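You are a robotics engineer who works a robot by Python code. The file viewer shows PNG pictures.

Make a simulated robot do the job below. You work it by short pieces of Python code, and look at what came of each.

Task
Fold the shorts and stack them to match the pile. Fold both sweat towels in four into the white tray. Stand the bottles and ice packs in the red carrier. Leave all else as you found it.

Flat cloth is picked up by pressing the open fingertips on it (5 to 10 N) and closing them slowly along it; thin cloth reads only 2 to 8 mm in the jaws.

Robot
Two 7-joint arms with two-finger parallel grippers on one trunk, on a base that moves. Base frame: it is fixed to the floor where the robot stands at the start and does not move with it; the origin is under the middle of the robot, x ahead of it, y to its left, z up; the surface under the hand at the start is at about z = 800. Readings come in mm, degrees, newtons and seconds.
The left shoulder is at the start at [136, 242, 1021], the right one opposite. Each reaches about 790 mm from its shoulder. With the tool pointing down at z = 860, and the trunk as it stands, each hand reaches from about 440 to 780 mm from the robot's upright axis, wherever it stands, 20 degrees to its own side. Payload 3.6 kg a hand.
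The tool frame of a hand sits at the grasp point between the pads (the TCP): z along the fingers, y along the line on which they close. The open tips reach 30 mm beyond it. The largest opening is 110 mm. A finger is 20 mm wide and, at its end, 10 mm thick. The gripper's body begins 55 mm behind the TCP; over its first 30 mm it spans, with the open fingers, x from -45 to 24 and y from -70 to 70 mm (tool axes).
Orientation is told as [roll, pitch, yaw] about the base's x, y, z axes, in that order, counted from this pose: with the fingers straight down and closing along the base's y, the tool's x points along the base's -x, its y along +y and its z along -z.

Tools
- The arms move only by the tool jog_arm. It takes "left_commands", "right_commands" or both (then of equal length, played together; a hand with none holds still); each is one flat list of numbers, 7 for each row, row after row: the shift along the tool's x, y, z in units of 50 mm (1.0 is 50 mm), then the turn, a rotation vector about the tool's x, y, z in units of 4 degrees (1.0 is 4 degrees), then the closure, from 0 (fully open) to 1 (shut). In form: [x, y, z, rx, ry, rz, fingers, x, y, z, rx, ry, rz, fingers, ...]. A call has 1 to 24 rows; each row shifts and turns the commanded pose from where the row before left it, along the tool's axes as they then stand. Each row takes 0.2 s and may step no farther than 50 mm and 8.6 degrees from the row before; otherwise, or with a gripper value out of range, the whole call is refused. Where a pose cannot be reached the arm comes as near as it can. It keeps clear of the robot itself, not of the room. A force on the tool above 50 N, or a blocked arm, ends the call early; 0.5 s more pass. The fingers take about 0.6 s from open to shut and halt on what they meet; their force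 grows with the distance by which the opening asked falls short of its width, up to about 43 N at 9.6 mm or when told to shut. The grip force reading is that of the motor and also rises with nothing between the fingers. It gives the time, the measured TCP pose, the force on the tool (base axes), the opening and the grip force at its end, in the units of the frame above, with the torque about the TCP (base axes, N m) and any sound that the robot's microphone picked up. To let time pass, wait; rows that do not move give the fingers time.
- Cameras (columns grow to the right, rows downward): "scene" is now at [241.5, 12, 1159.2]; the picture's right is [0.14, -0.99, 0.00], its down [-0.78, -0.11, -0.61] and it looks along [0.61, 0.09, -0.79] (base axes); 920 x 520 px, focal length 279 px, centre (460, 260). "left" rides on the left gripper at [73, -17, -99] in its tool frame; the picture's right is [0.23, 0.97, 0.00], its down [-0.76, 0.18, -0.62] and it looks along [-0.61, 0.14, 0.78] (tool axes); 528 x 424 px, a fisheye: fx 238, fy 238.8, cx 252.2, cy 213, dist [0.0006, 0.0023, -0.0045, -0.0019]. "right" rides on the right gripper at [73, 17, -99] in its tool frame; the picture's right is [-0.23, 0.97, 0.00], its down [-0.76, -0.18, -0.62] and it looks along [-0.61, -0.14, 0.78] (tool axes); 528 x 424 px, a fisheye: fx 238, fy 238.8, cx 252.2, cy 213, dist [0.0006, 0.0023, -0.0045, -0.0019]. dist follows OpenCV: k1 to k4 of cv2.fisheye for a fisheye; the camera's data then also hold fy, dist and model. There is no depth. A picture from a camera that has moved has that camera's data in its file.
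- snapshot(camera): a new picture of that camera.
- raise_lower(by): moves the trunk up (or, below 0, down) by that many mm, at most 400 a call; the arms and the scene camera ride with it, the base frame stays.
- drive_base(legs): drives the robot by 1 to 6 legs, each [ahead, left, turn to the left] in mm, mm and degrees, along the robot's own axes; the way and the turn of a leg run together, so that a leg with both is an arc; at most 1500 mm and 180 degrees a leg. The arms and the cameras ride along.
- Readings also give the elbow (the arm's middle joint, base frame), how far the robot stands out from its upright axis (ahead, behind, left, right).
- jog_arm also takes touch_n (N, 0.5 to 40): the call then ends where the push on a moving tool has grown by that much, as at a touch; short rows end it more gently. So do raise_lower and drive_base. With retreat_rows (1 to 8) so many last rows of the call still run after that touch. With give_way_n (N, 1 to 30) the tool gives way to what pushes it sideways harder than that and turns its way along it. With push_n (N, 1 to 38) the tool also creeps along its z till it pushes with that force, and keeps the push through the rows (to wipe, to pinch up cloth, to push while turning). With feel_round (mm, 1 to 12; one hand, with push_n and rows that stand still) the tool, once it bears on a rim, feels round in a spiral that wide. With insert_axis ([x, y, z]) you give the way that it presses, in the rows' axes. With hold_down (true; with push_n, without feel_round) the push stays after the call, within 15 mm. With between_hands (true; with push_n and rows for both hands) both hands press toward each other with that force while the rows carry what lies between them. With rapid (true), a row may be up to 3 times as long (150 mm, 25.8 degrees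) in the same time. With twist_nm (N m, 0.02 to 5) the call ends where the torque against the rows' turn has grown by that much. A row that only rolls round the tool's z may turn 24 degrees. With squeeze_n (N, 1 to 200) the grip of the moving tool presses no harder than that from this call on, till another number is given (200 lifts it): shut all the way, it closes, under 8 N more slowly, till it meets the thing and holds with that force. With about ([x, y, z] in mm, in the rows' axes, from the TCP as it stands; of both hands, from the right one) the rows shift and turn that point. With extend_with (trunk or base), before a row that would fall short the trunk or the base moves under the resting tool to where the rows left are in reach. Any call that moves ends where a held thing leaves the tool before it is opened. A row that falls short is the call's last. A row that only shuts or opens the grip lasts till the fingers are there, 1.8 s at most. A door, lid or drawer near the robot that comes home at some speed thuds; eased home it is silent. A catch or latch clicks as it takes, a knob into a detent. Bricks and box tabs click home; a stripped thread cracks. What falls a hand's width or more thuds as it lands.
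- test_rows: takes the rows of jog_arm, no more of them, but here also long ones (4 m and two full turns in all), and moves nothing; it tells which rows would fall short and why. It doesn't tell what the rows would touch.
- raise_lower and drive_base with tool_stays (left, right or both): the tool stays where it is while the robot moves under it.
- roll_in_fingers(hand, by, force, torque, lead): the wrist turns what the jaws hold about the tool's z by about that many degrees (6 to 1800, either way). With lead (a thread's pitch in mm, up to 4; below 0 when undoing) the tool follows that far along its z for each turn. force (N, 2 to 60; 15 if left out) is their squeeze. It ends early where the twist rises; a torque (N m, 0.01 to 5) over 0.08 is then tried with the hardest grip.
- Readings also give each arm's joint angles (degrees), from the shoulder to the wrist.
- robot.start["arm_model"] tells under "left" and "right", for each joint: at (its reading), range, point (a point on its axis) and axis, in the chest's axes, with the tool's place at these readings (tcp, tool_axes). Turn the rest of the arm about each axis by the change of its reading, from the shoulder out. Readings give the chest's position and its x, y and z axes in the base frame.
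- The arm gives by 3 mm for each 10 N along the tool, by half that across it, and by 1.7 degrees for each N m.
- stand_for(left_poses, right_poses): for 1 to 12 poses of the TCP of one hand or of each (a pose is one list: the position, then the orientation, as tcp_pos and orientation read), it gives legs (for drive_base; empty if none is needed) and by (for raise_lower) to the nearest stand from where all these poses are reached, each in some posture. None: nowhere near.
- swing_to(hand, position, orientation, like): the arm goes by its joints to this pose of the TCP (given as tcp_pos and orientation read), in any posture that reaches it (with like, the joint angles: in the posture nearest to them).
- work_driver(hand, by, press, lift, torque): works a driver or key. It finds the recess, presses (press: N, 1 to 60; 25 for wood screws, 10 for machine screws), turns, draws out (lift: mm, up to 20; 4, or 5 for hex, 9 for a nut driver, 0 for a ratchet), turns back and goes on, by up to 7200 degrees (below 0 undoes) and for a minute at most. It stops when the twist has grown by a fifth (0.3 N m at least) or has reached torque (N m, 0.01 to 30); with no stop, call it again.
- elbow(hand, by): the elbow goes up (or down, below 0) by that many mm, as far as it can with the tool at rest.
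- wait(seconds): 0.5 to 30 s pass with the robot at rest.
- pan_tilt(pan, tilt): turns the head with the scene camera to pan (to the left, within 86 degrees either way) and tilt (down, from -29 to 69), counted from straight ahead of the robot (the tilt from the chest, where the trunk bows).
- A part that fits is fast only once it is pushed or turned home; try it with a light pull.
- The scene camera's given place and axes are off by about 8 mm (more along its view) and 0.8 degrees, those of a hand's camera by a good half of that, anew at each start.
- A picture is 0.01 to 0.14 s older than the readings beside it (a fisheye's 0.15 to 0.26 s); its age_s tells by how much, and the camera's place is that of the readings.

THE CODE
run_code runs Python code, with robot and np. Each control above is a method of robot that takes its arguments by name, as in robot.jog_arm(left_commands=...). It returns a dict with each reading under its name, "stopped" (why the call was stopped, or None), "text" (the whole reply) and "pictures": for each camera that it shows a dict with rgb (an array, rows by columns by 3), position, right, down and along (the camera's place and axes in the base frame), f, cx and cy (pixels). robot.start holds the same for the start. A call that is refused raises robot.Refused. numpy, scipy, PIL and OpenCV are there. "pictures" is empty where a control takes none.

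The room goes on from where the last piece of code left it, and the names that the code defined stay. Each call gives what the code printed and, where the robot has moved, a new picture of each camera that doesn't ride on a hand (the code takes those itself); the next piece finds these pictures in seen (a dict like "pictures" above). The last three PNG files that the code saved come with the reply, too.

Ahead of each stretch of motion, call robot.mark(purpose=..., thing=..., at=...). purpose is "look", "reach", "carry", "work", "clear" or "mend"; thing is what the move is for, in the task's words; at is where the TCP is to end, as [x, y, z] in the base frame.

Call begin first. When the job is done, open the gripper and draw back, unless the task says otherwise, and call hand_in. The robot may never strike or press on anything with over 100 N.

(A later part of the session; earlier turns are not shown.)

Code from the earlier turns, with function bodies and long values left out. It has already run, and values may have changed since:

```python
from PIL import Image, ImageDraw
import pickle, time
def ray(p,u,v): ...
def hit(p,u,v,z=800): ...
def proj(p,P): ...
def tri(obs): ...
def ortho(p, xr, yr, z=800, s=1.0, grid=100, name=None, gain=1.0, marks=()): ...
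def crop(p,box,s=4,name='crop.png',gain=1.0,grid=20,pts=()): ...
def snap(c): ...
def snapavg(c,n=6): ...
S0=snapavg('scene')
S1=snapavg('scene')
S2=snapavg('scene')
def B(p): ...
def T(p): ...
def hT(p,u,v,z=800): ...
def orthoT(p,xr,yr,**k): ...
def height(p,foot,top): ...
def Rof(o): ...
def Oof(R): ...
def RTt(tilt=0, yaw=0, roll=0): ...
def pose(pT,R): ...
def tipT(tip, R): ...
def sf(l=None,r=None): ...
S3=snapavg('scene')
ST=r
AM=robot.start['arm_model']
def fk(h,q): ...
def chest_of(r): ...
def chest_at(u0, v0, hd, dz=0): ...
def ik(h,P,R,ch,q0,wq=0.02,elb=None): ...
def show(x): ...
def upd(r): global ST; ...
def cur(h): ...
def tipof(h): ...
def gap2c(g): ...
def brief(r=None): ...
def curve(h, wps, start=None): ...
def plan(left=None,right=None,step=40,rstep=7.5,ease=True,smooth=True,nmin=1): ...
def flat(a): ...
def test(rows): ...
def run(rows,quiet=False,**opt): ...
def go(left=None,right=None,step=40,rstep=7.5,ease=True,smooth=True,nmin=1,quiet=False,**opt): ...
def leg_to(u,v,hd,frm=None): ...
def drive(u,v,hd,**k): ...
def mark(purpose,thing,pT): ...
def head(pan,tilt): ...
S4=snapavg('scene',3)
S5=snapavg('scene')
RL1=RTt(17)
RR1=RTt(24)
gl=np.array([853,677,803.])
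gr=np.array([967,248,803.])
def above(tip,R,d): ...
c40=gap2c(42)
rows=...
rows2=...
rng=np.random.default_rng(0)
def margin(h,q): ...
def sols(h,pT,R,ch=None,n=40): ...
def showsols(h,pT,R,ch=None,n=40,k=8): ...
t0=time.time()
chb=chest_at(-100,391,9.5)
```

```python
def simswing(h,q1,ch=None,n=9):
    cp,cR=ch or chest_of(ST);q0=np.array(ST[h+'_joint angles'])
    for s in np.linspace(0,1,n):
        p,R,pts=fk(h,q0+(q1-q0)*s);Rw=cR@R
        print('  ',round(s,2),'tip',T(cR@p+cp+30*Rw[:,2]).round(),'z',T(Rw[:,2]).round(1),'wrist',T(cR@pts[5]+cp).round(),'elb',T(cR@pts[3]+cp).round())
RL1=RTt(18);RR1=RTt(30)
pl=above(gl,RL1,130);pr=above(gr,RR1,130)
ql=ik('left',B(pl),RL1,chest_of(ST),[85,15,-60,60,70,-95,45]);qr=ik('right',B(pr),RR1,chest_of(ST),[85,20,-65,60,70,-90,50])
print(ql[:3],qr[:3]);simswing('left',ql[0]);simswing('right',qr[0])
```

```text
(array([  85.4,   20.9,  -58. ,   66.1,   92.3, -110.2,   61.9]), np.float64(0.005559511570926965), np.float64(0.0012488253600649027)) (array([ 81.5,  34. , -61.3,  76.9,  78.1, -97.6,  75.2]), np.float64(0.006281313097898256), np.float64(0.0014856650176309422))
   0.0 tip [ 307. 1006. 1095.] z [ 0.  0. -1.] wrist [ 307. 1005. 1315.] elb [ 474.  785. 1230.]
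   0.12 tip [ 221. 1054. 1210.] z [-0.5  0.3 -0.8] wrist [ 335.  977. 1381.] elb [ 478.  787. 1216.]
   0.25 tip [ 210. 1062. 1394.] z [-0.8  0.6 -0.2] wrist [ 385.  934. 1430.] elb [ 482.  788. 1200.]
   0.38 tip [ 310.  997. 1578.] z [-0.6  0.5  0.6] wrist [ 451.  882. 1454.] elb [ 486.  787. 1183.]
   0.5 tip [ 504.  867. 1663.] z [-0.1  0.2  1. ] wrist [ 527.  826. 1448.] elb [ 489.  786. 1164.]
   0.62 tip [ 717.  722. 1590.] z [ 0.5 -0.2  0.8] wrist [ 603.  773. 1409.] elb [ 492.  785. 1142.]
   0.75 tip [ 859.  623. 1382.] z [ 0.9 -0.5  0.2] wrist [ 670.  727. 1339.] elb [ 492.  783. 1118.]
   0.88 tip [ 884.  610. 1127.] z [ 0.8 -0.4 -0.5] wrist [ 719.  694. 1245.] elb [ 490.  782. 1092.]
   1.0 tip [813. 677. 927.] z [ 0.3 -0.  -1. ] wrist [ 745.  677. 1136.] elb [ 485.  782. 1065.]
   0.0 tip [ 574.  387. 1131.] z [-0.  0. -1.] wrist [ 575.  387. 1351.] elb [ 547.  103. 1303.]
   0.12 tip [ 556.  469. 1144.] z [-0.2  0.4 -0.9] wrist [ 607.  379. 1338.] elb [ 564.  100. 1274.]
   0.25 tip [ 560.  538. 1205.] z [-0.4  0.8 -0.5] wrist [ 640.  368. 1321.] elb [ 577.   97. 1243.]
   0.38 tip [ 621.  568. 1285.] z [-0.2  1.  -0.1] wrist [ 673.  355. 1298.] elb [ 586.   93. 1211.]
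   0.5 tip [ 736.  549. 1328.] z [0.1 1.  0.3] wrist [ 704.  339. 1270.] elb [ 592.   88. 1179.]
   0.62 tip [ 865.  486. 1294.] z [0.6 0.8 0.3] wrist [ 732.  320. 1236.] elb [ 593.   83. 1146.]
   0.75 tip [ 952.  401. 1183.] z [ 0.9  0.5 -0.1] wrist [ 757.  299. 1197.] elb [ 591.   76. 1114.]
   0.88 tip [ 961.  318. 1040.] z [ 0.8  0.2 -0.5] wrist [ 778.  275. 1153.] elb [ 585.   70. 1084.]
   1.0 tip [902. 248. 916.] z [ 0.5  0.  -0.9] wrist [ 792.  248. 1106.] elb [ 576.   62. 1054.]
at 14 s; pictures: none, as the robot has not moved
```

```python
def swing(h,pT,R,like=None):
    k={}
    if like is not None:
        q=ik(h,B(pT),R,chest_of(ST),like); print('like',q[0].round(),q[1]); k['like']=[float(x) for x in q[0]]
    r=upd(robot.swing_to(hand=h,position=[float(x) for x in B(pT)],orientation=[float(x) for x in Oof(R)],**k)); brief(r); return r
mark('reach','shorts, far hem corner',tipT(gr,RR1))
try: swing('right',[770,260,1050],RTt(30),[75,30,-50,85,70,-105,75])
except robot.Refused as e: print('refused',e)
mark('reach','shorts, far waist corner',tipT(gl,RL1))
try: swing('left',[700,700,1050],RTt(22),[75,30,-50,85,70,-105,75])
except robot.Refused as e: print('refused',e)
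```

```text
like [  92.   44.  -62.  108.  105. -125.  107.] 0.009502934379320592
t=20.5 stop=None base=[164.1 391.4] hd=9.5 chest z=1136.2
 left: tcp[ 308.1 1005.9 1125.1] tip[ 308.1 1006.  1095.1] o[ 0.2 -0.1  9.4] F[0. 0. 0.] gap 110.0 gf 0.1 q[118  12  66 104  20 133   8] el[ 474.  785. 1230.]
 right: tcp[ 770.4  259.6 1050.2] tip[ 785.4  259.5 1024.2] o[ -0.2 -30.    0.1] F[ 0.1  0.2 -0.1] gap 110.0 gf 0.0 q[  94   44  -65  108  105 -123  107] el[ 564.   13. 1113.]
like [  91.   41.  -59.  100.  113. -124.   85.] 0.006704712989683537
refused it found no way there; nothing moved
at 20 s; pictures: scene
```

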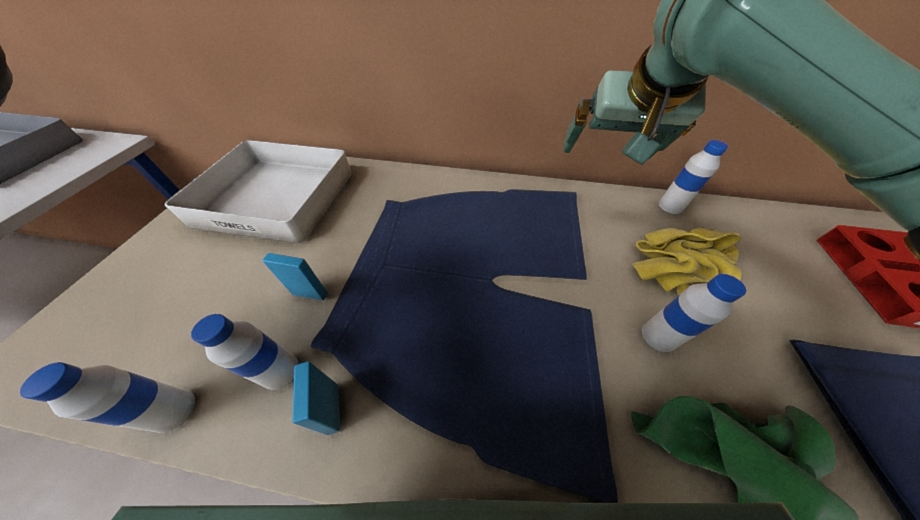

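```python
done=False
cands=[([760,690,1030],22,0),([720,720,1100],30,0),([760,700,1130],40,0),([720,760,1130],45,10),([660,800,1130],45,20),([740,720,1180],55,0),([600,850,1130],45,30),([700,780,1200],70,15)]
for pT,tl,yw in cands:
    for like in ([75,30,-50,85,70,-105,75],[60,10,-15,85,35,-120,45],[60,-10,20,80,10,-120,15],[110,35,-95,90,130,-95,85]):
        R=RTt(tl,yw);q=ik('left',B(pT),R,chest_of(ST),like)
        if q[1]>1 or q[0][5]>0 or margin('left',q[0]).min()<8: continue
        try:
            r=upd(robot.swing_to(hand='left',position=[float(x) for x in B(pT)],orientation=[float(x) for x in Oof(R)],like=[float(x) for x in q[0]]))
            print('ok',pT,tl,yw,q[0].round());brief();done=True;break
        except robot.Refused as e: print('refused',pT,tl,q[0].round())
    if done:break
```

```text
ok [760, 690, 1030] 22 0 [  87.   29.  -53.   84.  103. -123.   75.]
t=27.6 stop=None base=[164.1 391.4] hd=9.5 chest z=1137.2
 left: tcp[ 760.5  690.2 1029.6] tip[ 771.8  690.1 1001.8] o[ -0.2 -22.    0.2] F[ 0.3 -0.2  0.5] gap 110.0 gf 0.1 q[  88   30  -56   84  103 -121   75] el[ 463.  827. 1087.]
 right: tcp[ 770.3  260.1 1050.3] tip[ 785.3  260.  1024.3] o[ -0.2 -30.    0.1] F[-0.2 -0.4  0.1] gap 110.0 gf 0.1 q[  94   44  -65  108  105 -123  107] el[ 564.   13. 1114.]
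 the left forearm leant on something, up to 22 N
at 28 s; pictures: scene
```

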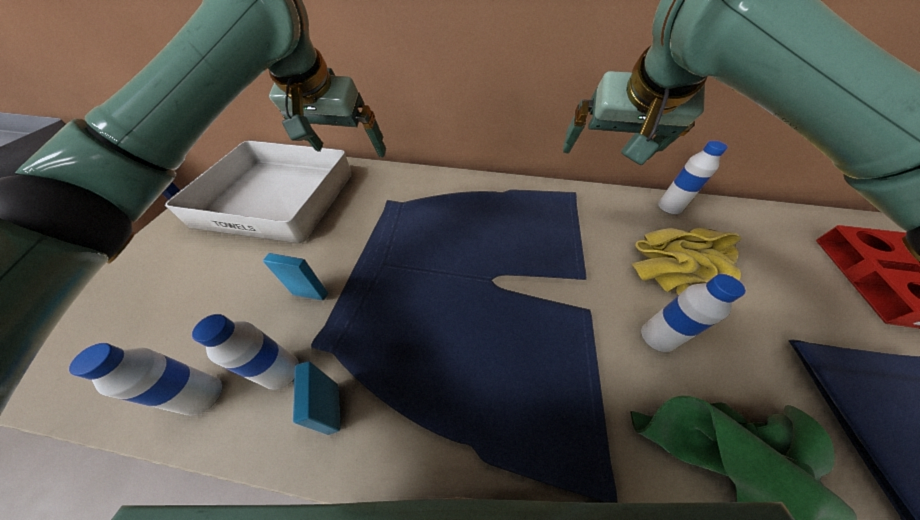

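```python
c40=gap2c(42)
rows2,_=plan(left=[(above(gl,RL1,35),RL1,c40),(above(gl,RL1,-8),RL1,c40)],right=[(above(gr,RR1,35),RR1,c40),(above(gr,RR1,-8),RR1,c40)])
tx=test(rows2);print(tx)
if 'short' not in tx:
    mark('reach','shorts, far corners',tipT(gr,RR1))
    go(left=[(above(gl,RL1,35),RL1,c40)],right=[(above(gr,RR1,35),RR1,c40)])
    PL=snapavg('left',3);PR=snapavg('right',3)
    crop(PL,(80,60,440,330),s=3,name='c1.png',gain=1.5,pts=[B(gl),B(gl+[0,21,0]),B(gl-[0,21,0]),B([868,702,805])])
    crop(PR,(80,60,440,330),s=3,name='c2.png',gain=1.5,pts=[B(gr),B(gr+[0,21,0]),B(gr-[0,21,0]),B([983,223,803])])
```

```text
every row is in reach
t=30.3 stop=None base=[164.1 391.4] hd=9.5 chest z=1137.2
 left: tcp[832.8 677.2 865. ] tip[842.  677.3 836.5] o[  0.3 -17.9  -0. ] F[-0.1 -0.1  0.2] gap 41.9 gf 0.0 q[ 80  13 -57  49  78 -94  47] el[ 492.  743. 1035.]
 right: tcp[934.5 248.1 858.5] tip[949.5 248.1 832.5] o[  0. -30.   0.] F[-0.2 -0.1  0.2] gap 41.9 gf 0.1 q[ 78  24 -62  53  67 -78  59] el[ 583.  112. 1031.]
 left joints allow a turn about the tool's z of: [220.0, -130.0] | right joints allow a turn about the tool's z of: [120.0, -230.0]
at 30 s; pictures: scene, c1.png, c2.png
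```

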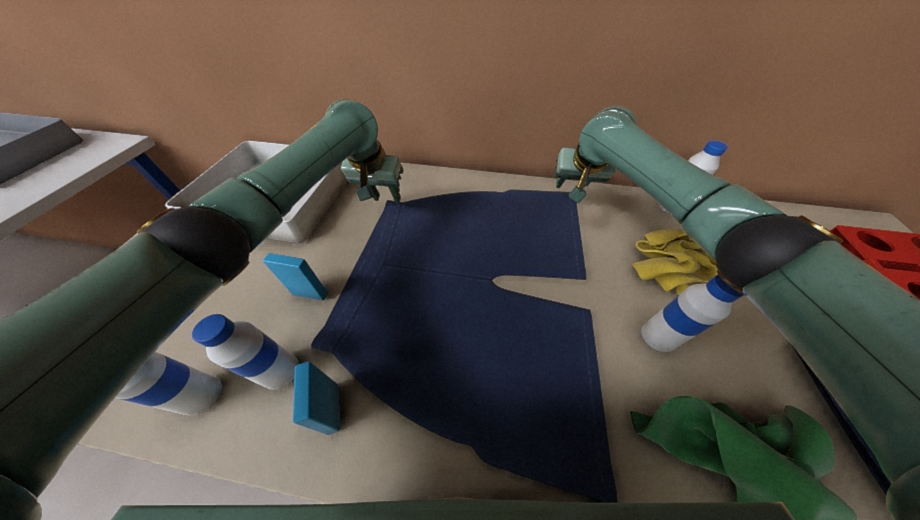

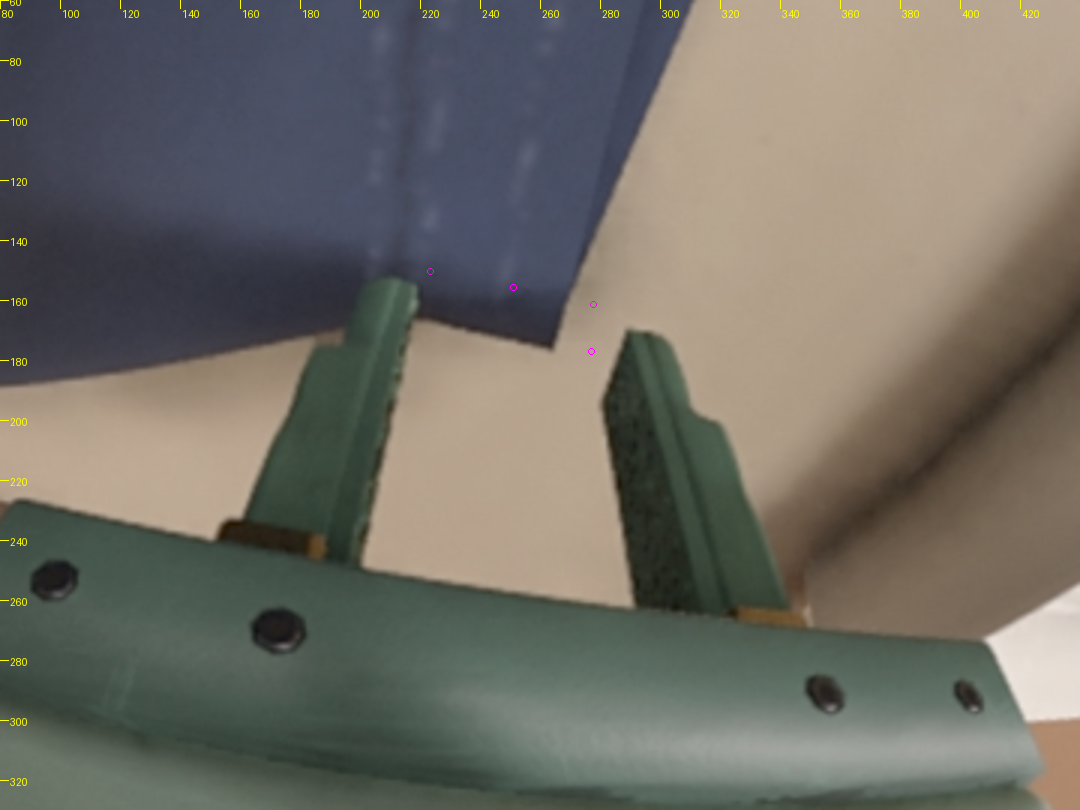

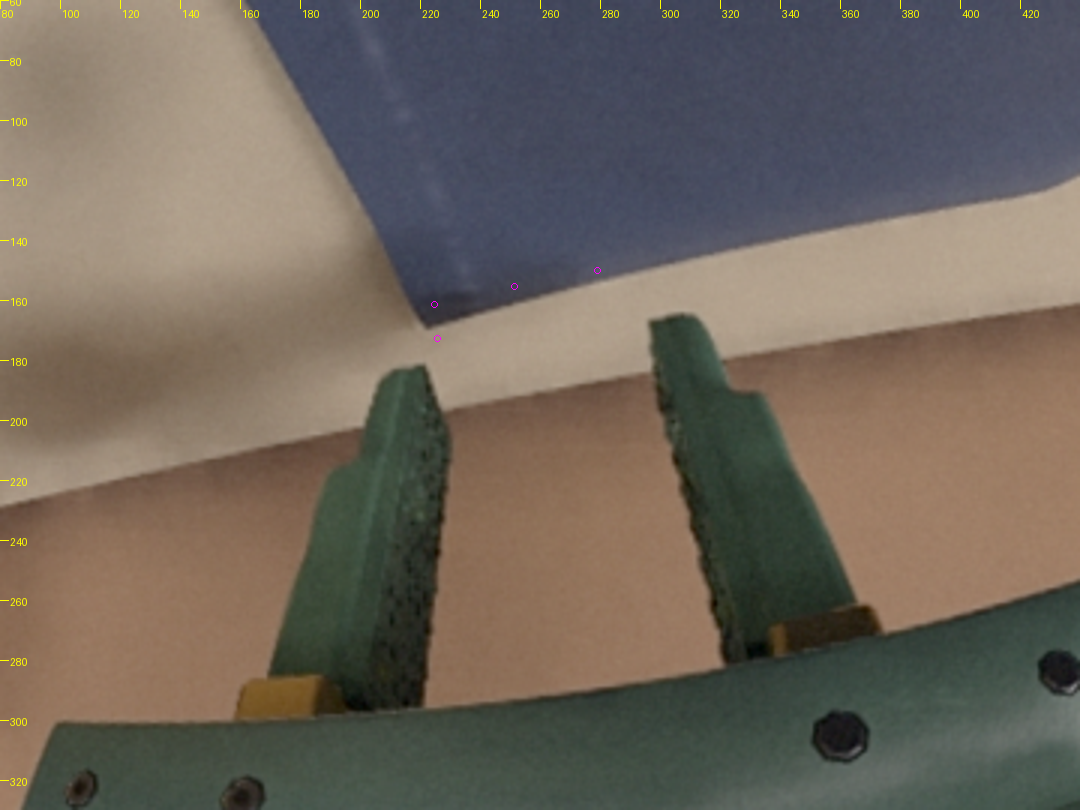

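```python
print(show(tri([(PL,264.3,176.3),(S5,387,200.5),(S0,336,105)])),hT(PL,264.3,176.3,803),hT(PL,264.3,176.3,812))
print(show(tri([(PR,222,169.3),(S5,576,192.5),(S0,514,118)])),hT(PR,222,169.3,803),hT(PR,222,169.3,812))
print([hT(PL,*q,802) for q in [(310,60),(285,120),(270,155)]],[hT(PR,*q,803) for q in [(154,60),(190,115)]])
mark('reach','shorts, far hem corner',cur('right')[0])
r=upd(robot.elbow(hand='right',by=45));brief()
```

```text
(array([851. , 691.4, 817.2]), [array([ 5.6, -5.1]), array([1. , 0.2]), array([ 0.5, -1.7])]) [872.2 692.4 803. ] [862.8 690.2 812. ]
(array([975.4, 222.1, 806.2]), [array([0.2, 2.6]), array([-0.1,  0.4]), array([-0.2,  0.4])]) [976.5 221.7 803. ] [963.2 225.5 812. ]
[array([770.6, 692.5, 802. ]), array([815.7, 691.7, 802. ]), array([849.1, 690.7, 802. ])] [array([869.7, 220.8, 803. ]), array([912.3, 222.2, 803. ])]
t=31.3 stop=None base=[164.1 391.4] hd=9.5 chest z=1136.5
 left: tcp[832.8 677.2 865. ] tip[842.  677.3 836.5] o[  0.3 -17.9  -0. ] F[ 0.  -0.2  0.1] gap 41.9 gf 0.0 q[ 80  14 -57  49  78 -94  47] el[ 493.  743. 1034.]
 right: tcp[934.6 248.5 859.1] tip[949.7 248.4 833.2] o[ -0.1 -30.2   0. ] F[-0.8  0.1  0.3] gap 41.9 gf 0.0 q[ 90  27 -88  54  81 -67  63] el[ 594.  103. 1074.]
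at 31 s; pictures: scene
```

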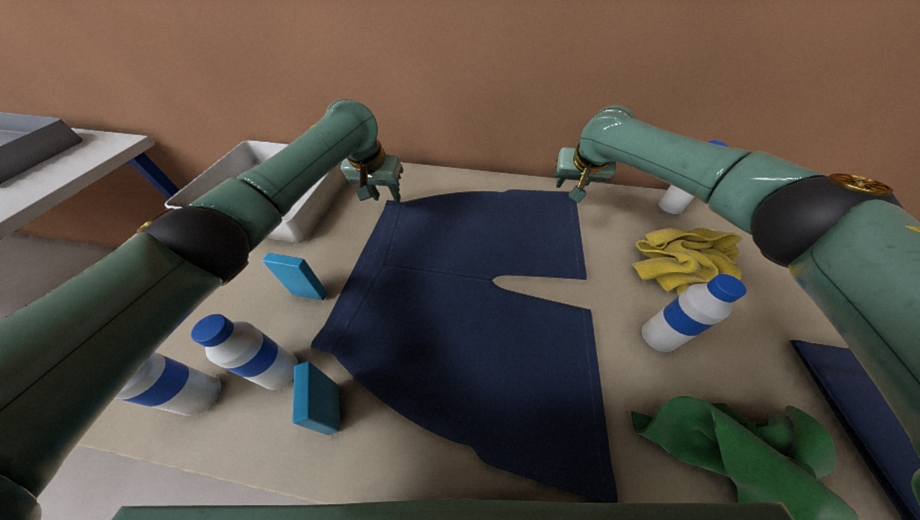

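```python
gl=np.array([849,666,804.]);gr=np.array([963,247,806.])
mark('reach','shorts, far corners',tipT(gr,RR1))
go(left=[(above(gl,RL1,7),RL1,c40)],right=[(above(gr,RR1,7),RR1,c40)],step=15,quiet=True)
def still(n,g0,g1=None):
    a=np.zeros((n,7));a[:,6]=g0 if g1 is None else np.linspace(g0,g1,n+1)[1:];return a
r=run({'left':still(5,c40),'right':still(5,c40)},push_n=7,hold_down=True)
```

```text
t=33.9 stop=None base=[164.1 391.4] hd=9.5 chest z=1136.5
 left: tcp[838.1 665.9 839. ] tip[847.3 665.8 810.5] o[ -0.1 -17.9  -0.4] F[-1.3  0.2  6.1] gap 41.9 gf 0.1 q[ 79  10 -57  43  76 -88  42] el[ 497.  725. 1029.]
 right: tcp[949.5 247.7 827.5] tip[964.4 247.8 801.5] o[  0.3 -29.8  -0.2] F[-0.4  0.   0.3] gap 41.9 gf 0.0 q[ 86  21 -86  39  82 -62  53] el[ 595.  137. 1056.]
 left joints allow a turn about the tool's z of: [210.0, -130.0] | right joints allow a turn about the tool's z of: [120.0, -220.0]
at 34 s; pictures: scene
```

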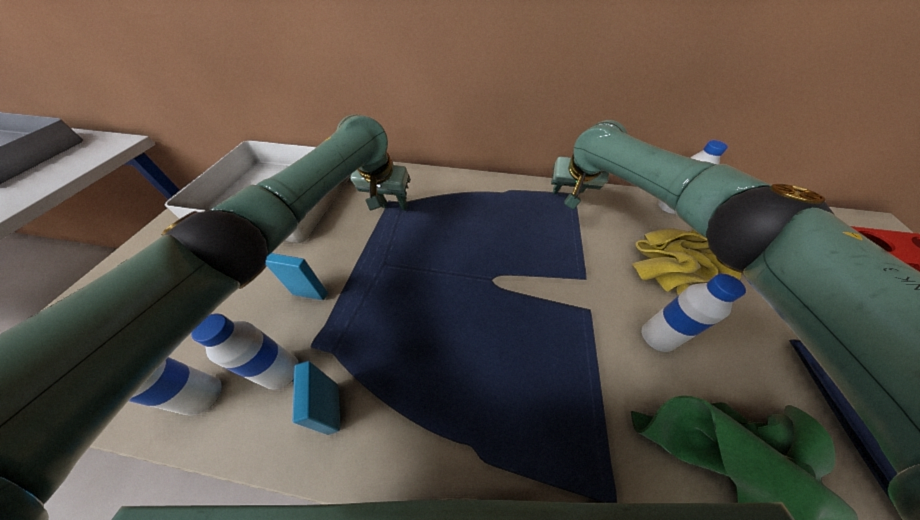

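```python
print(ST['text'])
def hands(gain=1.5,box=(100,60,420,300),s=3):
    global PL,PR
    PL=snapavg('left',2);PR=snapavg('right',2)
    a=crop(PR,box,s=s,name=None,gain=gain);b=crop(PL,box,s=s,name=None,gain=gain)
    I=Image.new('RGB',(a.width*2,a.height));I.paste(b,(0,0));I.paste(a,(a.width,0));I.save('hands.png')
hands()
```

```text
time_s: 33.9
left_tcp_pos: [974.3, 443.4, 839.0]
left_orientation: [-0.1, -17.9, -14.4]
left_wrist_force: [-1.2, 0.5, 6.1]
left_mean force: [-0.99, 0.5, 5.24]
left_still pressing with: 7
left_wrist_torque: [0.12, 0.06, 0.0]
left_finger_gap: 41.9
left_grasp_force: 0.1
left_joint angles: [79.0, 10.0, -57.4, 43.0, 75.7, -88.5, 42.5]
left_elbow: [657.2, 582.9, 1029.1]
right_tcp_pos: [981.2, 10.6, 827.5]
right_orientation: [0.3, -29.8, -14.2]
right_wrist_force: [-0.4, 0.1, 0.3]
right_mean force: [0.15, -0.15, -0.08]
right_still pressing with: 7
right_wrist_torque: [0.05, -0.03, -0.02]
right_finger_gap: 41.9
right_grasp_force: 0.0
right_joint angles: [86.3, 20.7, -86.5, 39.4, 81.7, -61.5, 53.0]
right_elbow: [610.0, -11.1, 1056.1]
left joints allow a turn about the tool's z of: [210.0, -130.0]
right joints allow a turn about the tool's z of: [120.0, -220.0]
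trunk travel left (down, up): [-250.0, 513.0]
robot x, y, heading: [253.9, 340.1, -4.5]
stands out: [780.0, 280.0, 350.0, 390.0]
chest position: [323.8, 335.9, 1136.5]
chest axes: [[0.9778, -0.0734, -0.1964], [0.0748, 0.9972, 0.0], [0.1958, -0.0147, 0.9805]]
head pan, tilt: [-0.1, 52.0]
at 34 s; pictures: hands.png
```

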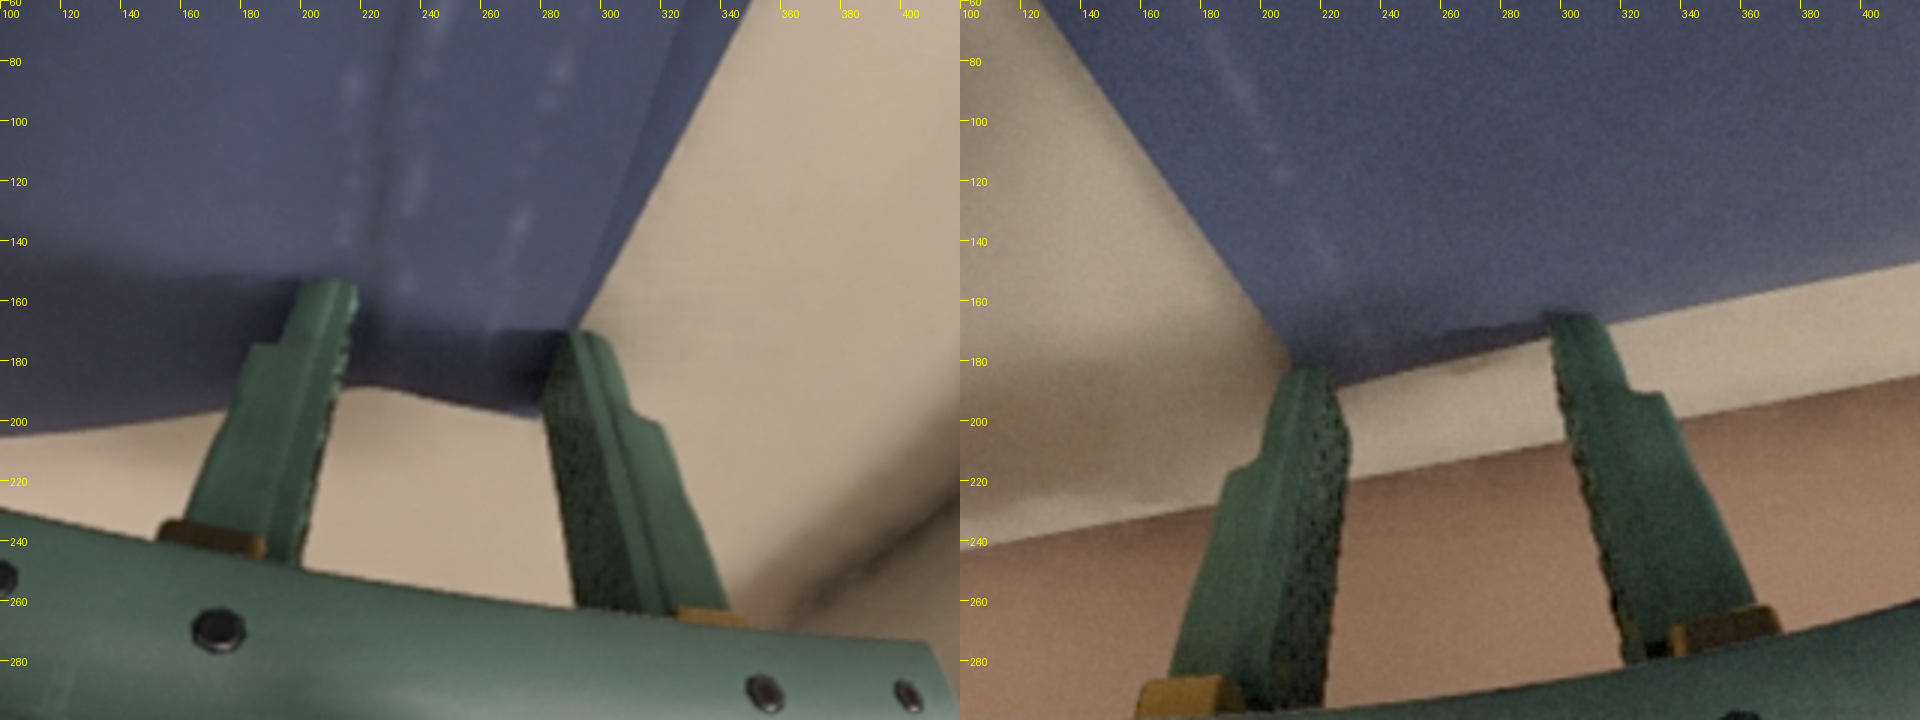

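```python
p,R=cur('right')
go(right=[(p+[-13,1,3],RR1,c40)],step=15,quiet=True)
r=run({'right':still(8,c40)},push_n=7,hold_down=True)
hands()
```

```text
t=36.4 stop=None base=[164.1 391.4] hd=9.5 chest z=1136.7
 left: tcp[838.1 665.7 839. ] tip[847.4 665.7 810.5] o[ -0.  -18.   -0.4] F[-0.6  0.7  7.1] gap 41.9 gf 0.0 q[ 79  10 -57  43  76 -88  42] el[ 497.  724. 1029.]
 right: tcp[941.8 248.1 824.4] tip[956.7 248.1 798.4] o[  0.1 -29.9  -0.2] F[-1.8 -0.3  6.2] gap 41.9 gf 0.1 q[ 86  23 -87  44  80 -62  56] el[ 593.  126. 1054.]
 right joints allow a turn about the tool's z of: [120.0, -230.0]
at 36 s; pictures: scene, hands.png
```

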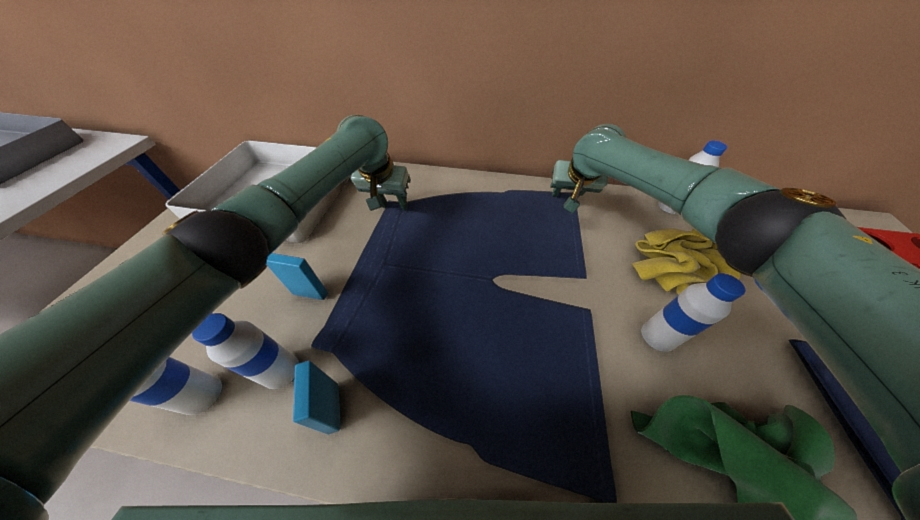

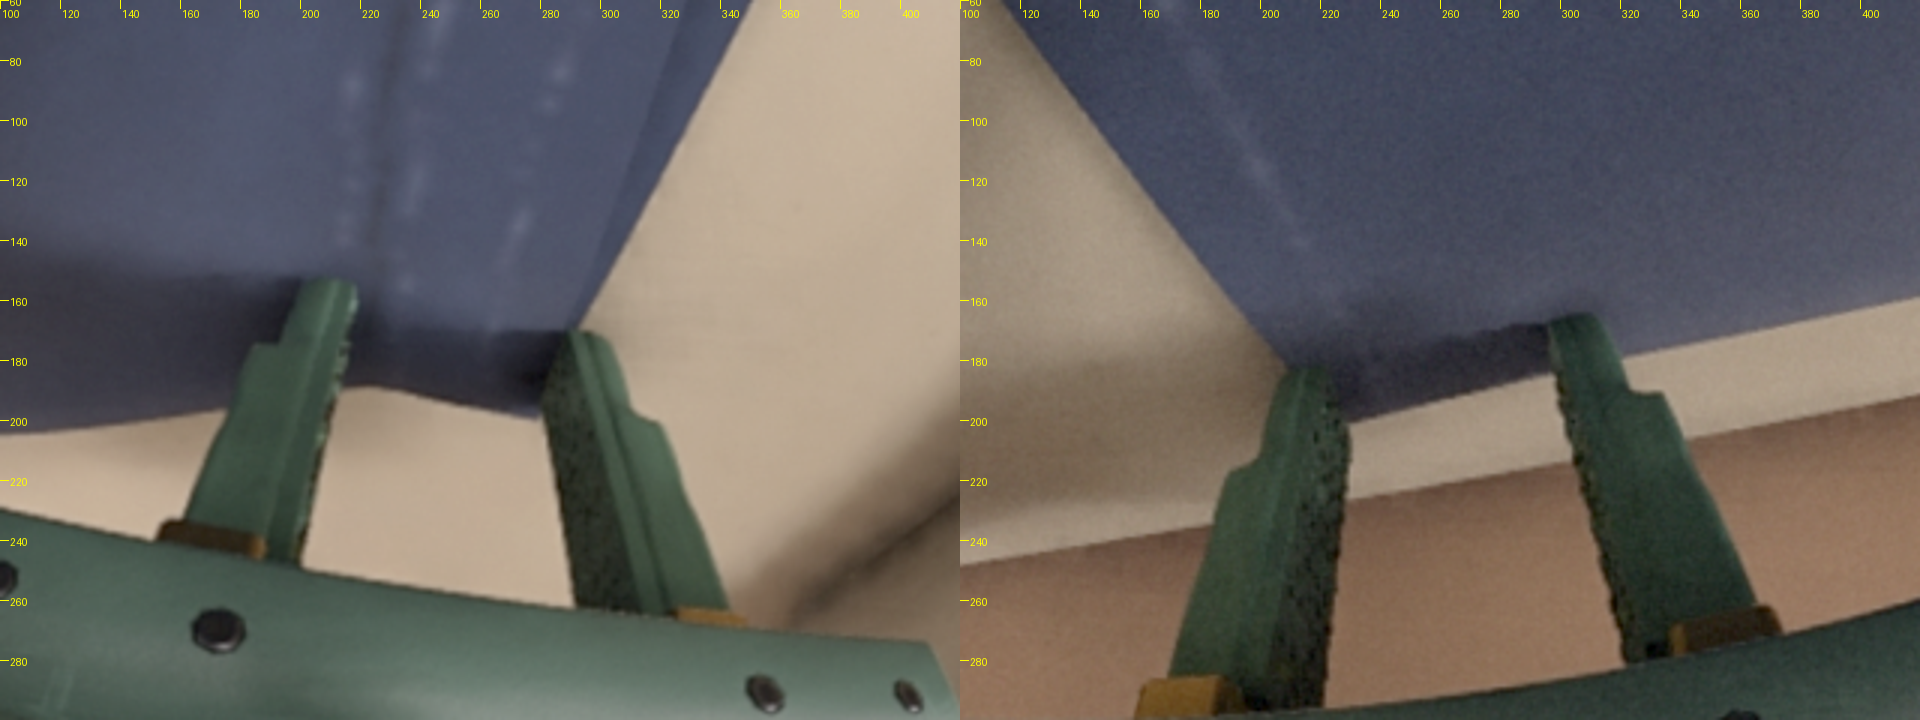

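```python
cl=np.vstack([still(8,c40,1.0),still(2,1.0)])
r=run({'left':cl,'right':cl},push_n=7)
hands()
```

```text
t=39.7 stop=stopped in row 7 (right hand): the held thing left the tool; the commanded pose is now the measured one base=[164.1 391.4] hd=9.5 chest z=1136.2
 left: tcp[839.7 663.2 841.8] tip[849.1 663.1 813.3] o[ -0.2 -18.3  -0.5] F[-0.  -1.5  5. ] gap 8.4 gf 13.0 q[ 79  10 -57  43  75 -88  42] el[ 497.  724. 1030.]
 right: tcp[943.5 250.1 824.5] tip[958.5 250.3 798.5] o[  0.4 -30.   -0. ] F[-0.7  1.2  2.9] gap 5.9 gf 4.9 q[ 86  22 -86  43  80 -62  56] el[ 593.  129. 1054.]
 left joints allow a turn about the tool's z of: [210.0, -130.0] | right joints allow a turn about the tool's z of: [120.0, -220.0] | stopped in row 7 (right hand): the held thing left the tool; the commanded pose is now the measured one
at 40 s; pictures: scene, hands.png
```

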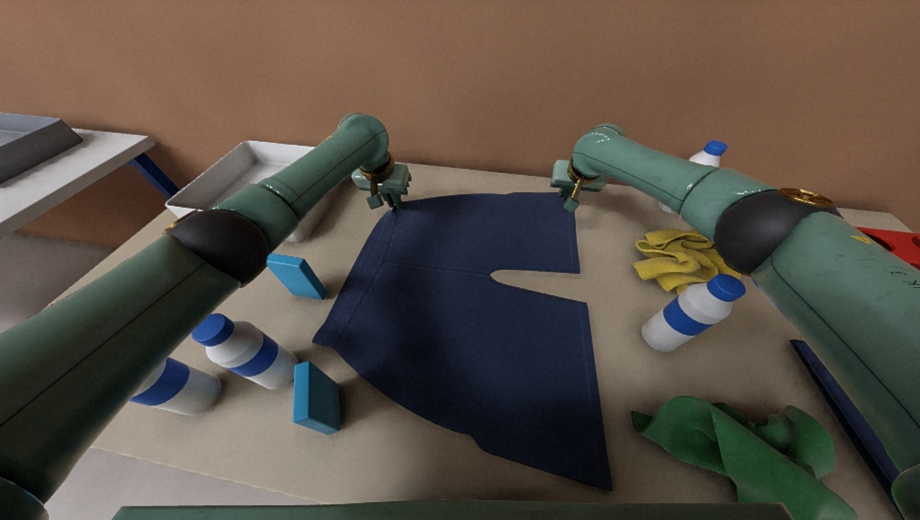

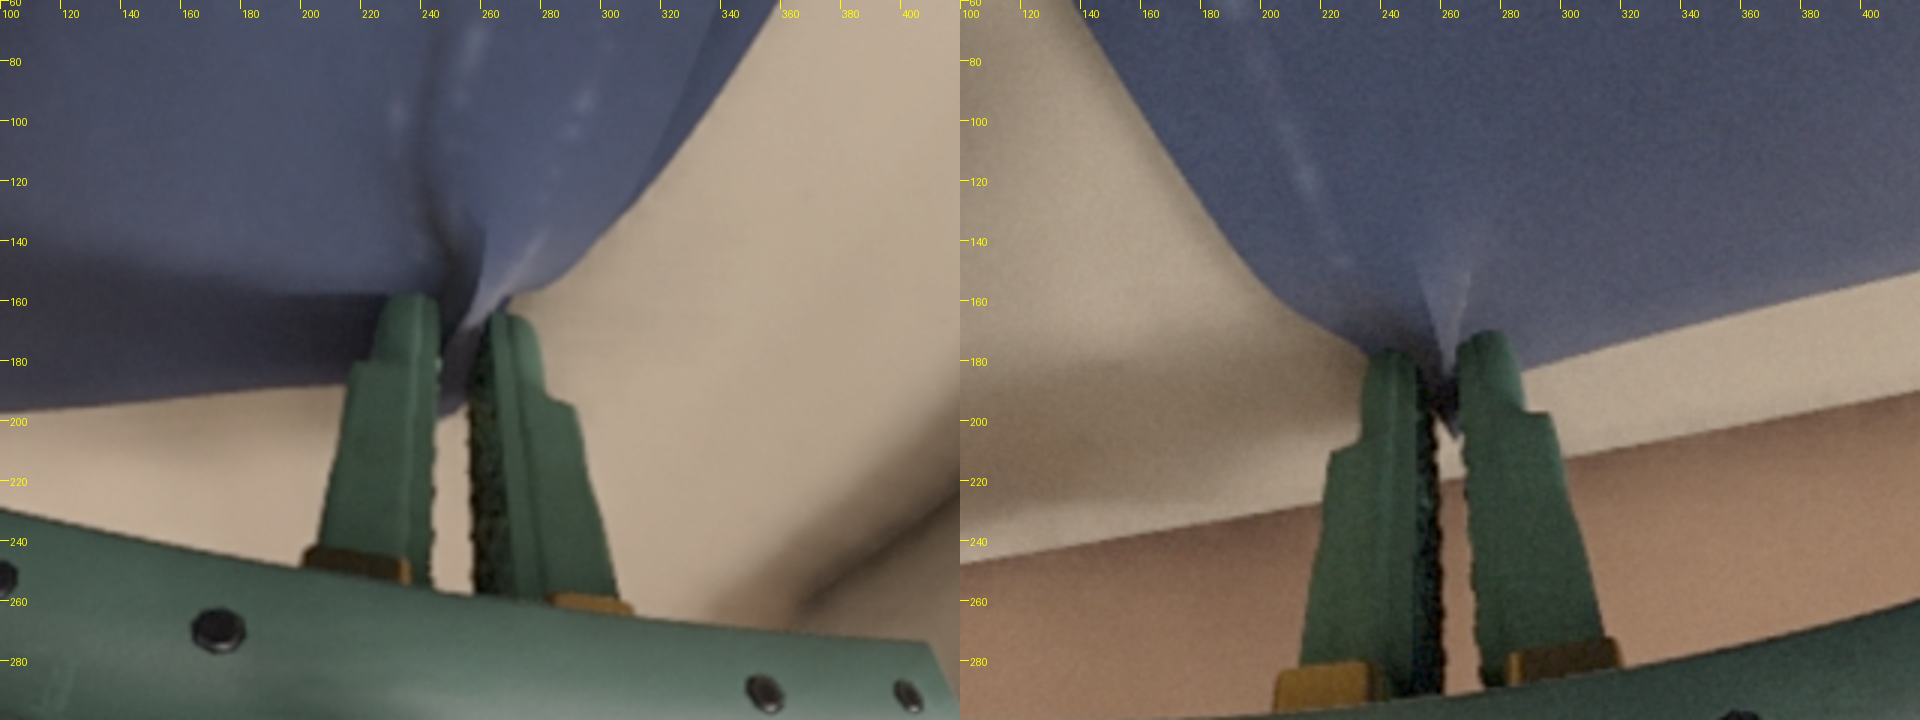

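```python
r=run({'left':still(2,1.0),'right':still(2,1.0)})
hands()
S=snapavg('scene',3);orthoT(S,(250,1050),(100,900),s=1.2,name='o1.png',gain=1.5,z=803,grid=50)
```

```text
t=45.0 stop=None base=[164.1 391.4] hd=9.5 chest z=1136.3
 left: tcp[839.7 663.1 841.7] tip[849.1 663.  813.2] o[ -0.2 -18.3  -0.5] F[-0.  -1.2  5.4] gap 8.7 gf 12.8 q[ 79  10 -57  43  75 -88  42] el[ 497.  724. 1030.]
 right: tcp[943.4 250.1 824.5] tip[958.4 250.2 798.5] o[  0.4 -30.   -0.1] F[-0.8  1.2  3.3] gap 5.9 gf 5.2 q[ 86  22 -86  43  80 -62  56] el[ 593.  129. 1054.]
 left joints allow a turn about the tool's z of: [210.0, -130.0] | right joints allow a turn about the tool's z of: [120.0, -220.0]
at 45 s; pictures: scene, hands.png, o1.png
```

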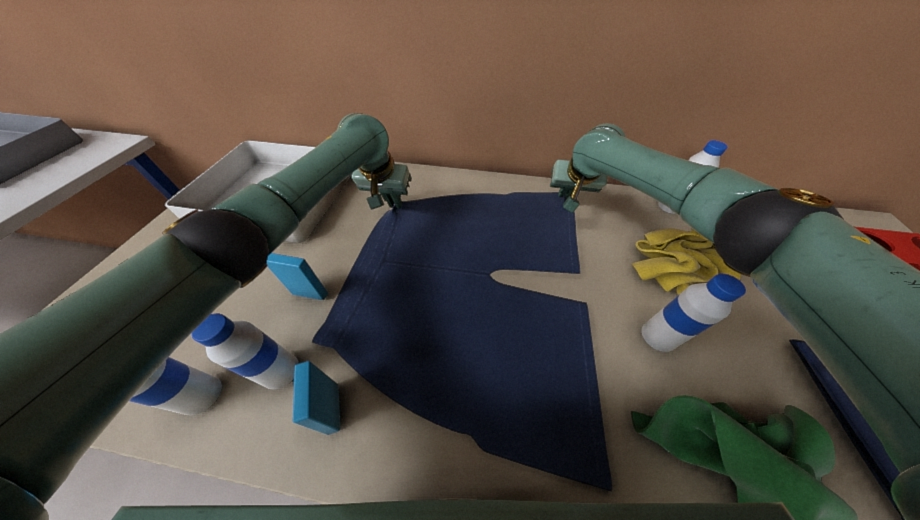

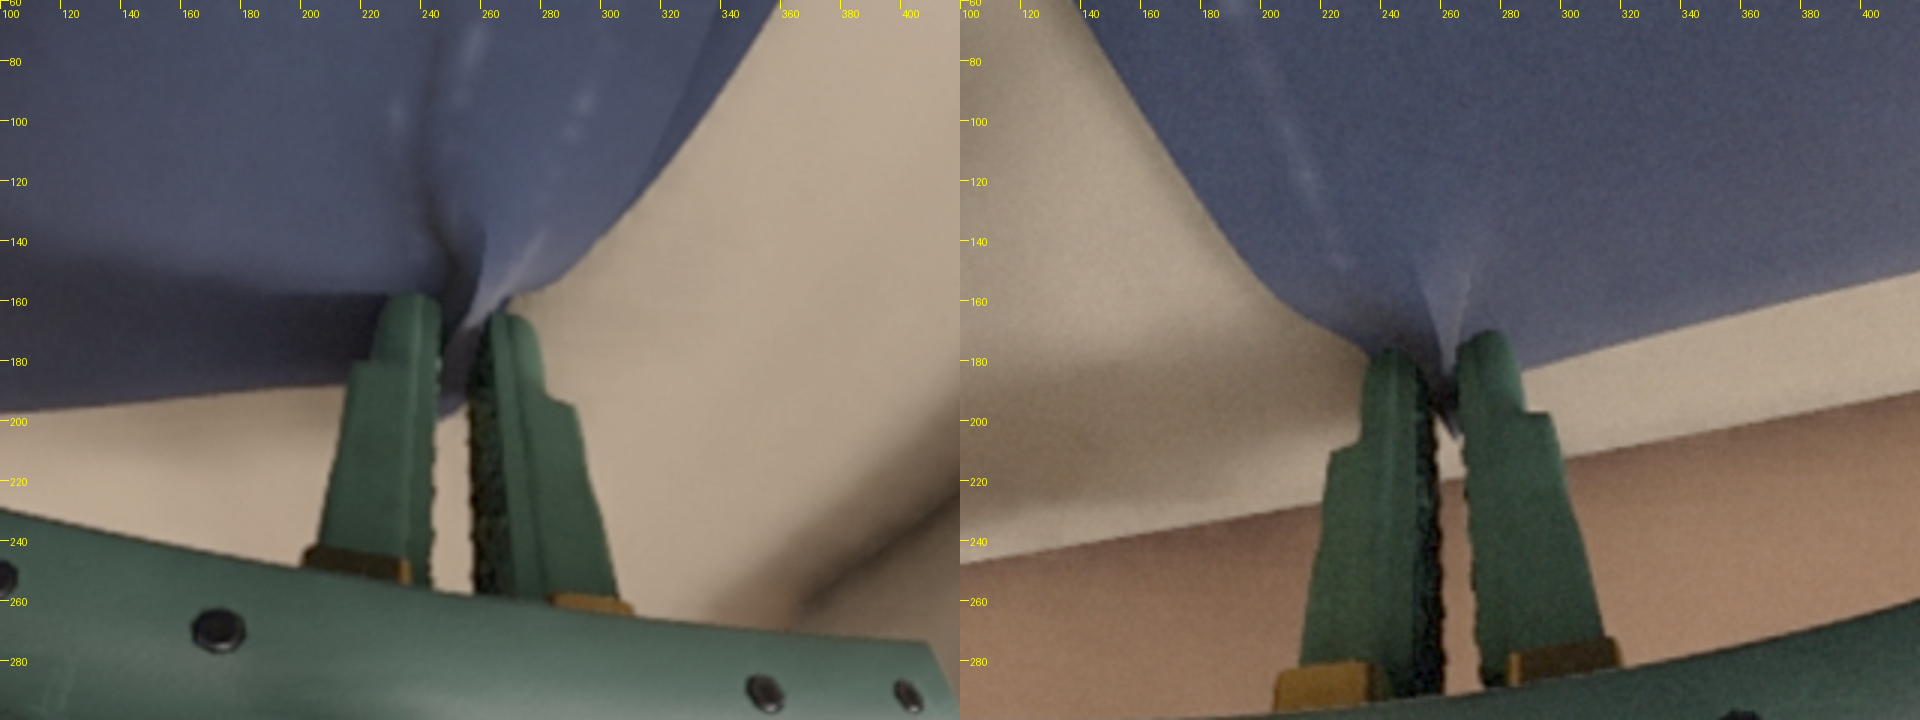

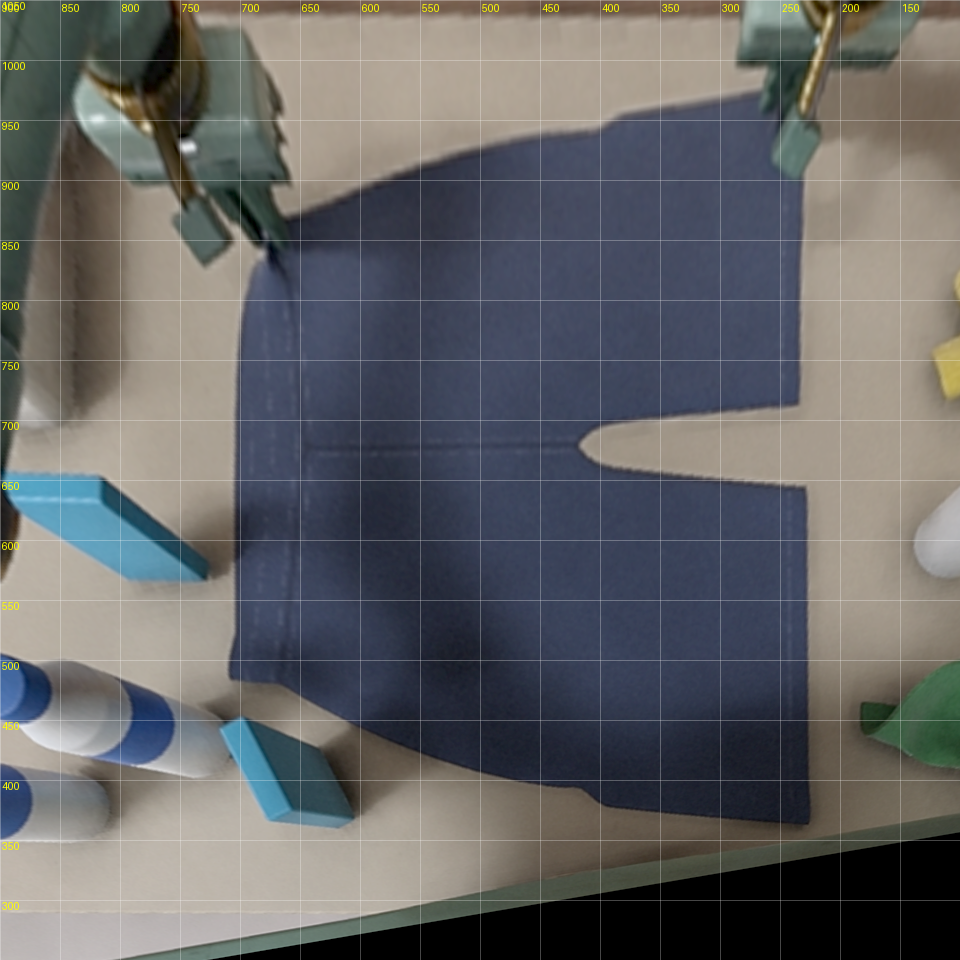

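```python
def simpath(h,path,ch=None,q0=None,every=2):
    q=np.array(q0 if q0 is not None else ST[h+'_joint angles']);ch=ch or chest_of(ST)
    for i,(p,R) in enumerate(zip(*path[h])):
        q,e,a,pts=ik(h,B(p),R,ch,q,wq=0.05)
        if i%every==0 or i==len(path[h][0])-1: print('  ',h,i,p.round(),q.round(),'e',round(e,1),'elb',pts[3].round())
    return q
tl0=tipof('left');tr0=tipof('right');UC=677
def foldL(th):
    t=np.radians(th);s=th/180
    tip=np.array([UC+(172 if th<90 else 174)*np.cos(t),663+7*s,813+8*s+152*np.sin(t)]);R=RTt(np.interp(th,[0,90,180],[18,15,-20]));return (tipT(tip,R),R,1.0)
def foldR(th):
    t=np.radians(th);s=th/180
    tip=np.array([UC+(281 if th<90 else 287)*np.cos(t),251+6*s,799+20*s+262*np.sin(t)]);R=RTt(np.interp(th,[0,90,180],[30,42,48]));return (tipT(tip,R),R,1.0)
ths=[10,20,30,40,50,60,70,80,90]
rows,path=plan(left=[foldL(t) for t in ths],right=[foldR(t) for t in ths],step=28)
print(len(rows['left']),test(rows));simpath('left',path);simpath('right',path)
```

```text
17 every row is in reach
   left 0 [839. 663. 849.] [ 80.  10. -57.  43.  76. -90.  43.] e 0.0 elb [ 497.  724. 1033.]
   left 2 [835. 664. 880.] [ 81.  12. -56.  48.  79. -97.  48.] e 0.0 elb [ 497.  734. 1042.]
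   left 4 [823. 664. 909.] [  82.   14.  -56.   56.   84. -104.   54.] e 0.0 elb [ 494.  749. 1047.]
   left 6 [805. 664. 936.] [  83.   18.  -55.   64.   89. -111.   61.] e 0.0 elb [ 488.  767. 1052.]
   left 8 [782. 665. 958.] [  83.   22.  -56.   73.   95. -117.   69.] e 0.0 elb [ 480.  787. 1057.]
   left 10 [755. 665. 976.] [  84.   26.  -57.   81.  102. -122.   77.] e 0.0 elb [ 470.  808. 1063.]
   left 12 [725. 666. 989.] [  85.   31.  -59.   90.  108. -125.   84.] e 0.0 elb [ 457.  829. 1070.]
   left 14 [694. 666. 996.] [  86.   36.  -61.   99.  113. -126.   90.] e 0.0 elb [ 443.  848. 1077.]
   left 16 [669. 666. 998.] [  87.   39.  -62.  105.  116. -127.   94.] e 0.0 elb [ 431.  862. 1082.]
   right 0 [943. 251. 838.] [ 87.  23. -87.  46.  80. -64.  58.] e 0.0 elb [ 593.  121. 1060.]
   right 2 [933. 252. 891.] [ 91.  29. -87.  58.  81. -71.  66.] e 0.0 elb [ 593.   93. 1085.]
   right 4 [913. 252. 942.] [ 96.  34. -87.  71.  82. -78.  74.] e 0.0 elb [ 587.   65. 1109.]
   right 6 [883. 252. 987.] [100.  39. -87.  83.  85. -86.  82.] e 0.0 elb [ 578.   40. 1130.]
   right 8 [ 845.  253. 1025.] [105.  44. -87.  95.  89. -93.  90.] e 0.0 elb [ 566.   17. 1150.]
   right 10 [ 800.  253. 1056.] [110.  48. -87. 106.  93. -99.  99.] e 0.0 elb [ 552.   -3. 1167.]
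   right 12 [ 750.  253. 1077.] [ 115.   52.  -88.  118.   98. -105.  109.] e 0.0 elb [ 538.  -19. 1184.]
   right 14 [ 698.  254. 1090.] [ 120.   54.  -90.  129.  104. -111.  120.] e 0.0 elb [ 525.  -30. 1200.]
   right 16 [ 657.  254. 1093.] [ 125.   55.  -91.  138.  108. -114.  128.] e 0.0 elb [ 517.  -35. 1213.]
at 45 s; pictures: scene
```

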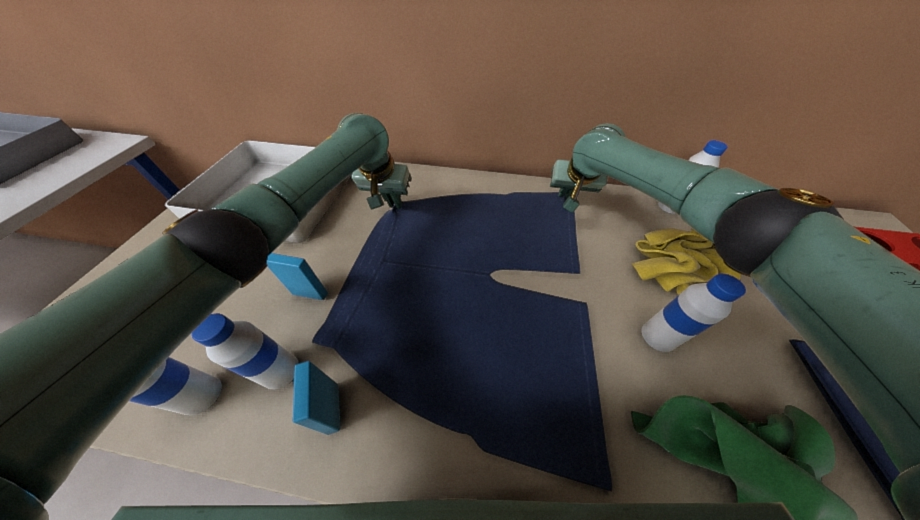

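```python
mark('work','shorts, fold far leg onto near leg',foldR(180)[0])
r=go(left=[foldL(t) for t in (10,20,30)],right=[foldR(t) for t in (10,20,30)],step=25)
hands()
```

```text
t=46.8 stop=None base=[164.1 391.4] hd=9.5 chest z=1136.4
 left: tcp[817.5 665.1 916.3] tip[826.3 665.1 887.6] o[ -0.1 -17.2  -0.1] F[ 0.4 -2.5  0. ] gap 6.8 gf 4.6 q[  82   16  -54   59   85 -106   57] el[ 491.  756. 1045.]
 right: tcp[903.5 251.6 956.8] tip[920.1 251.7 931.9] o[  0.1 -33.8   0. ] F[-0.7  1.7 -0.4] gap 5.9 gf 4.9 q[ 97  36 -86  75  83 -81  77] el[ 584.   55. 1115.]
 left joints allow a turn about the tool's z of: [220.0, -110.0] | right joints allow a turn about the tool's z of: [90.0, -250.0]
at 47 s; pictures: scene, hands.png
```

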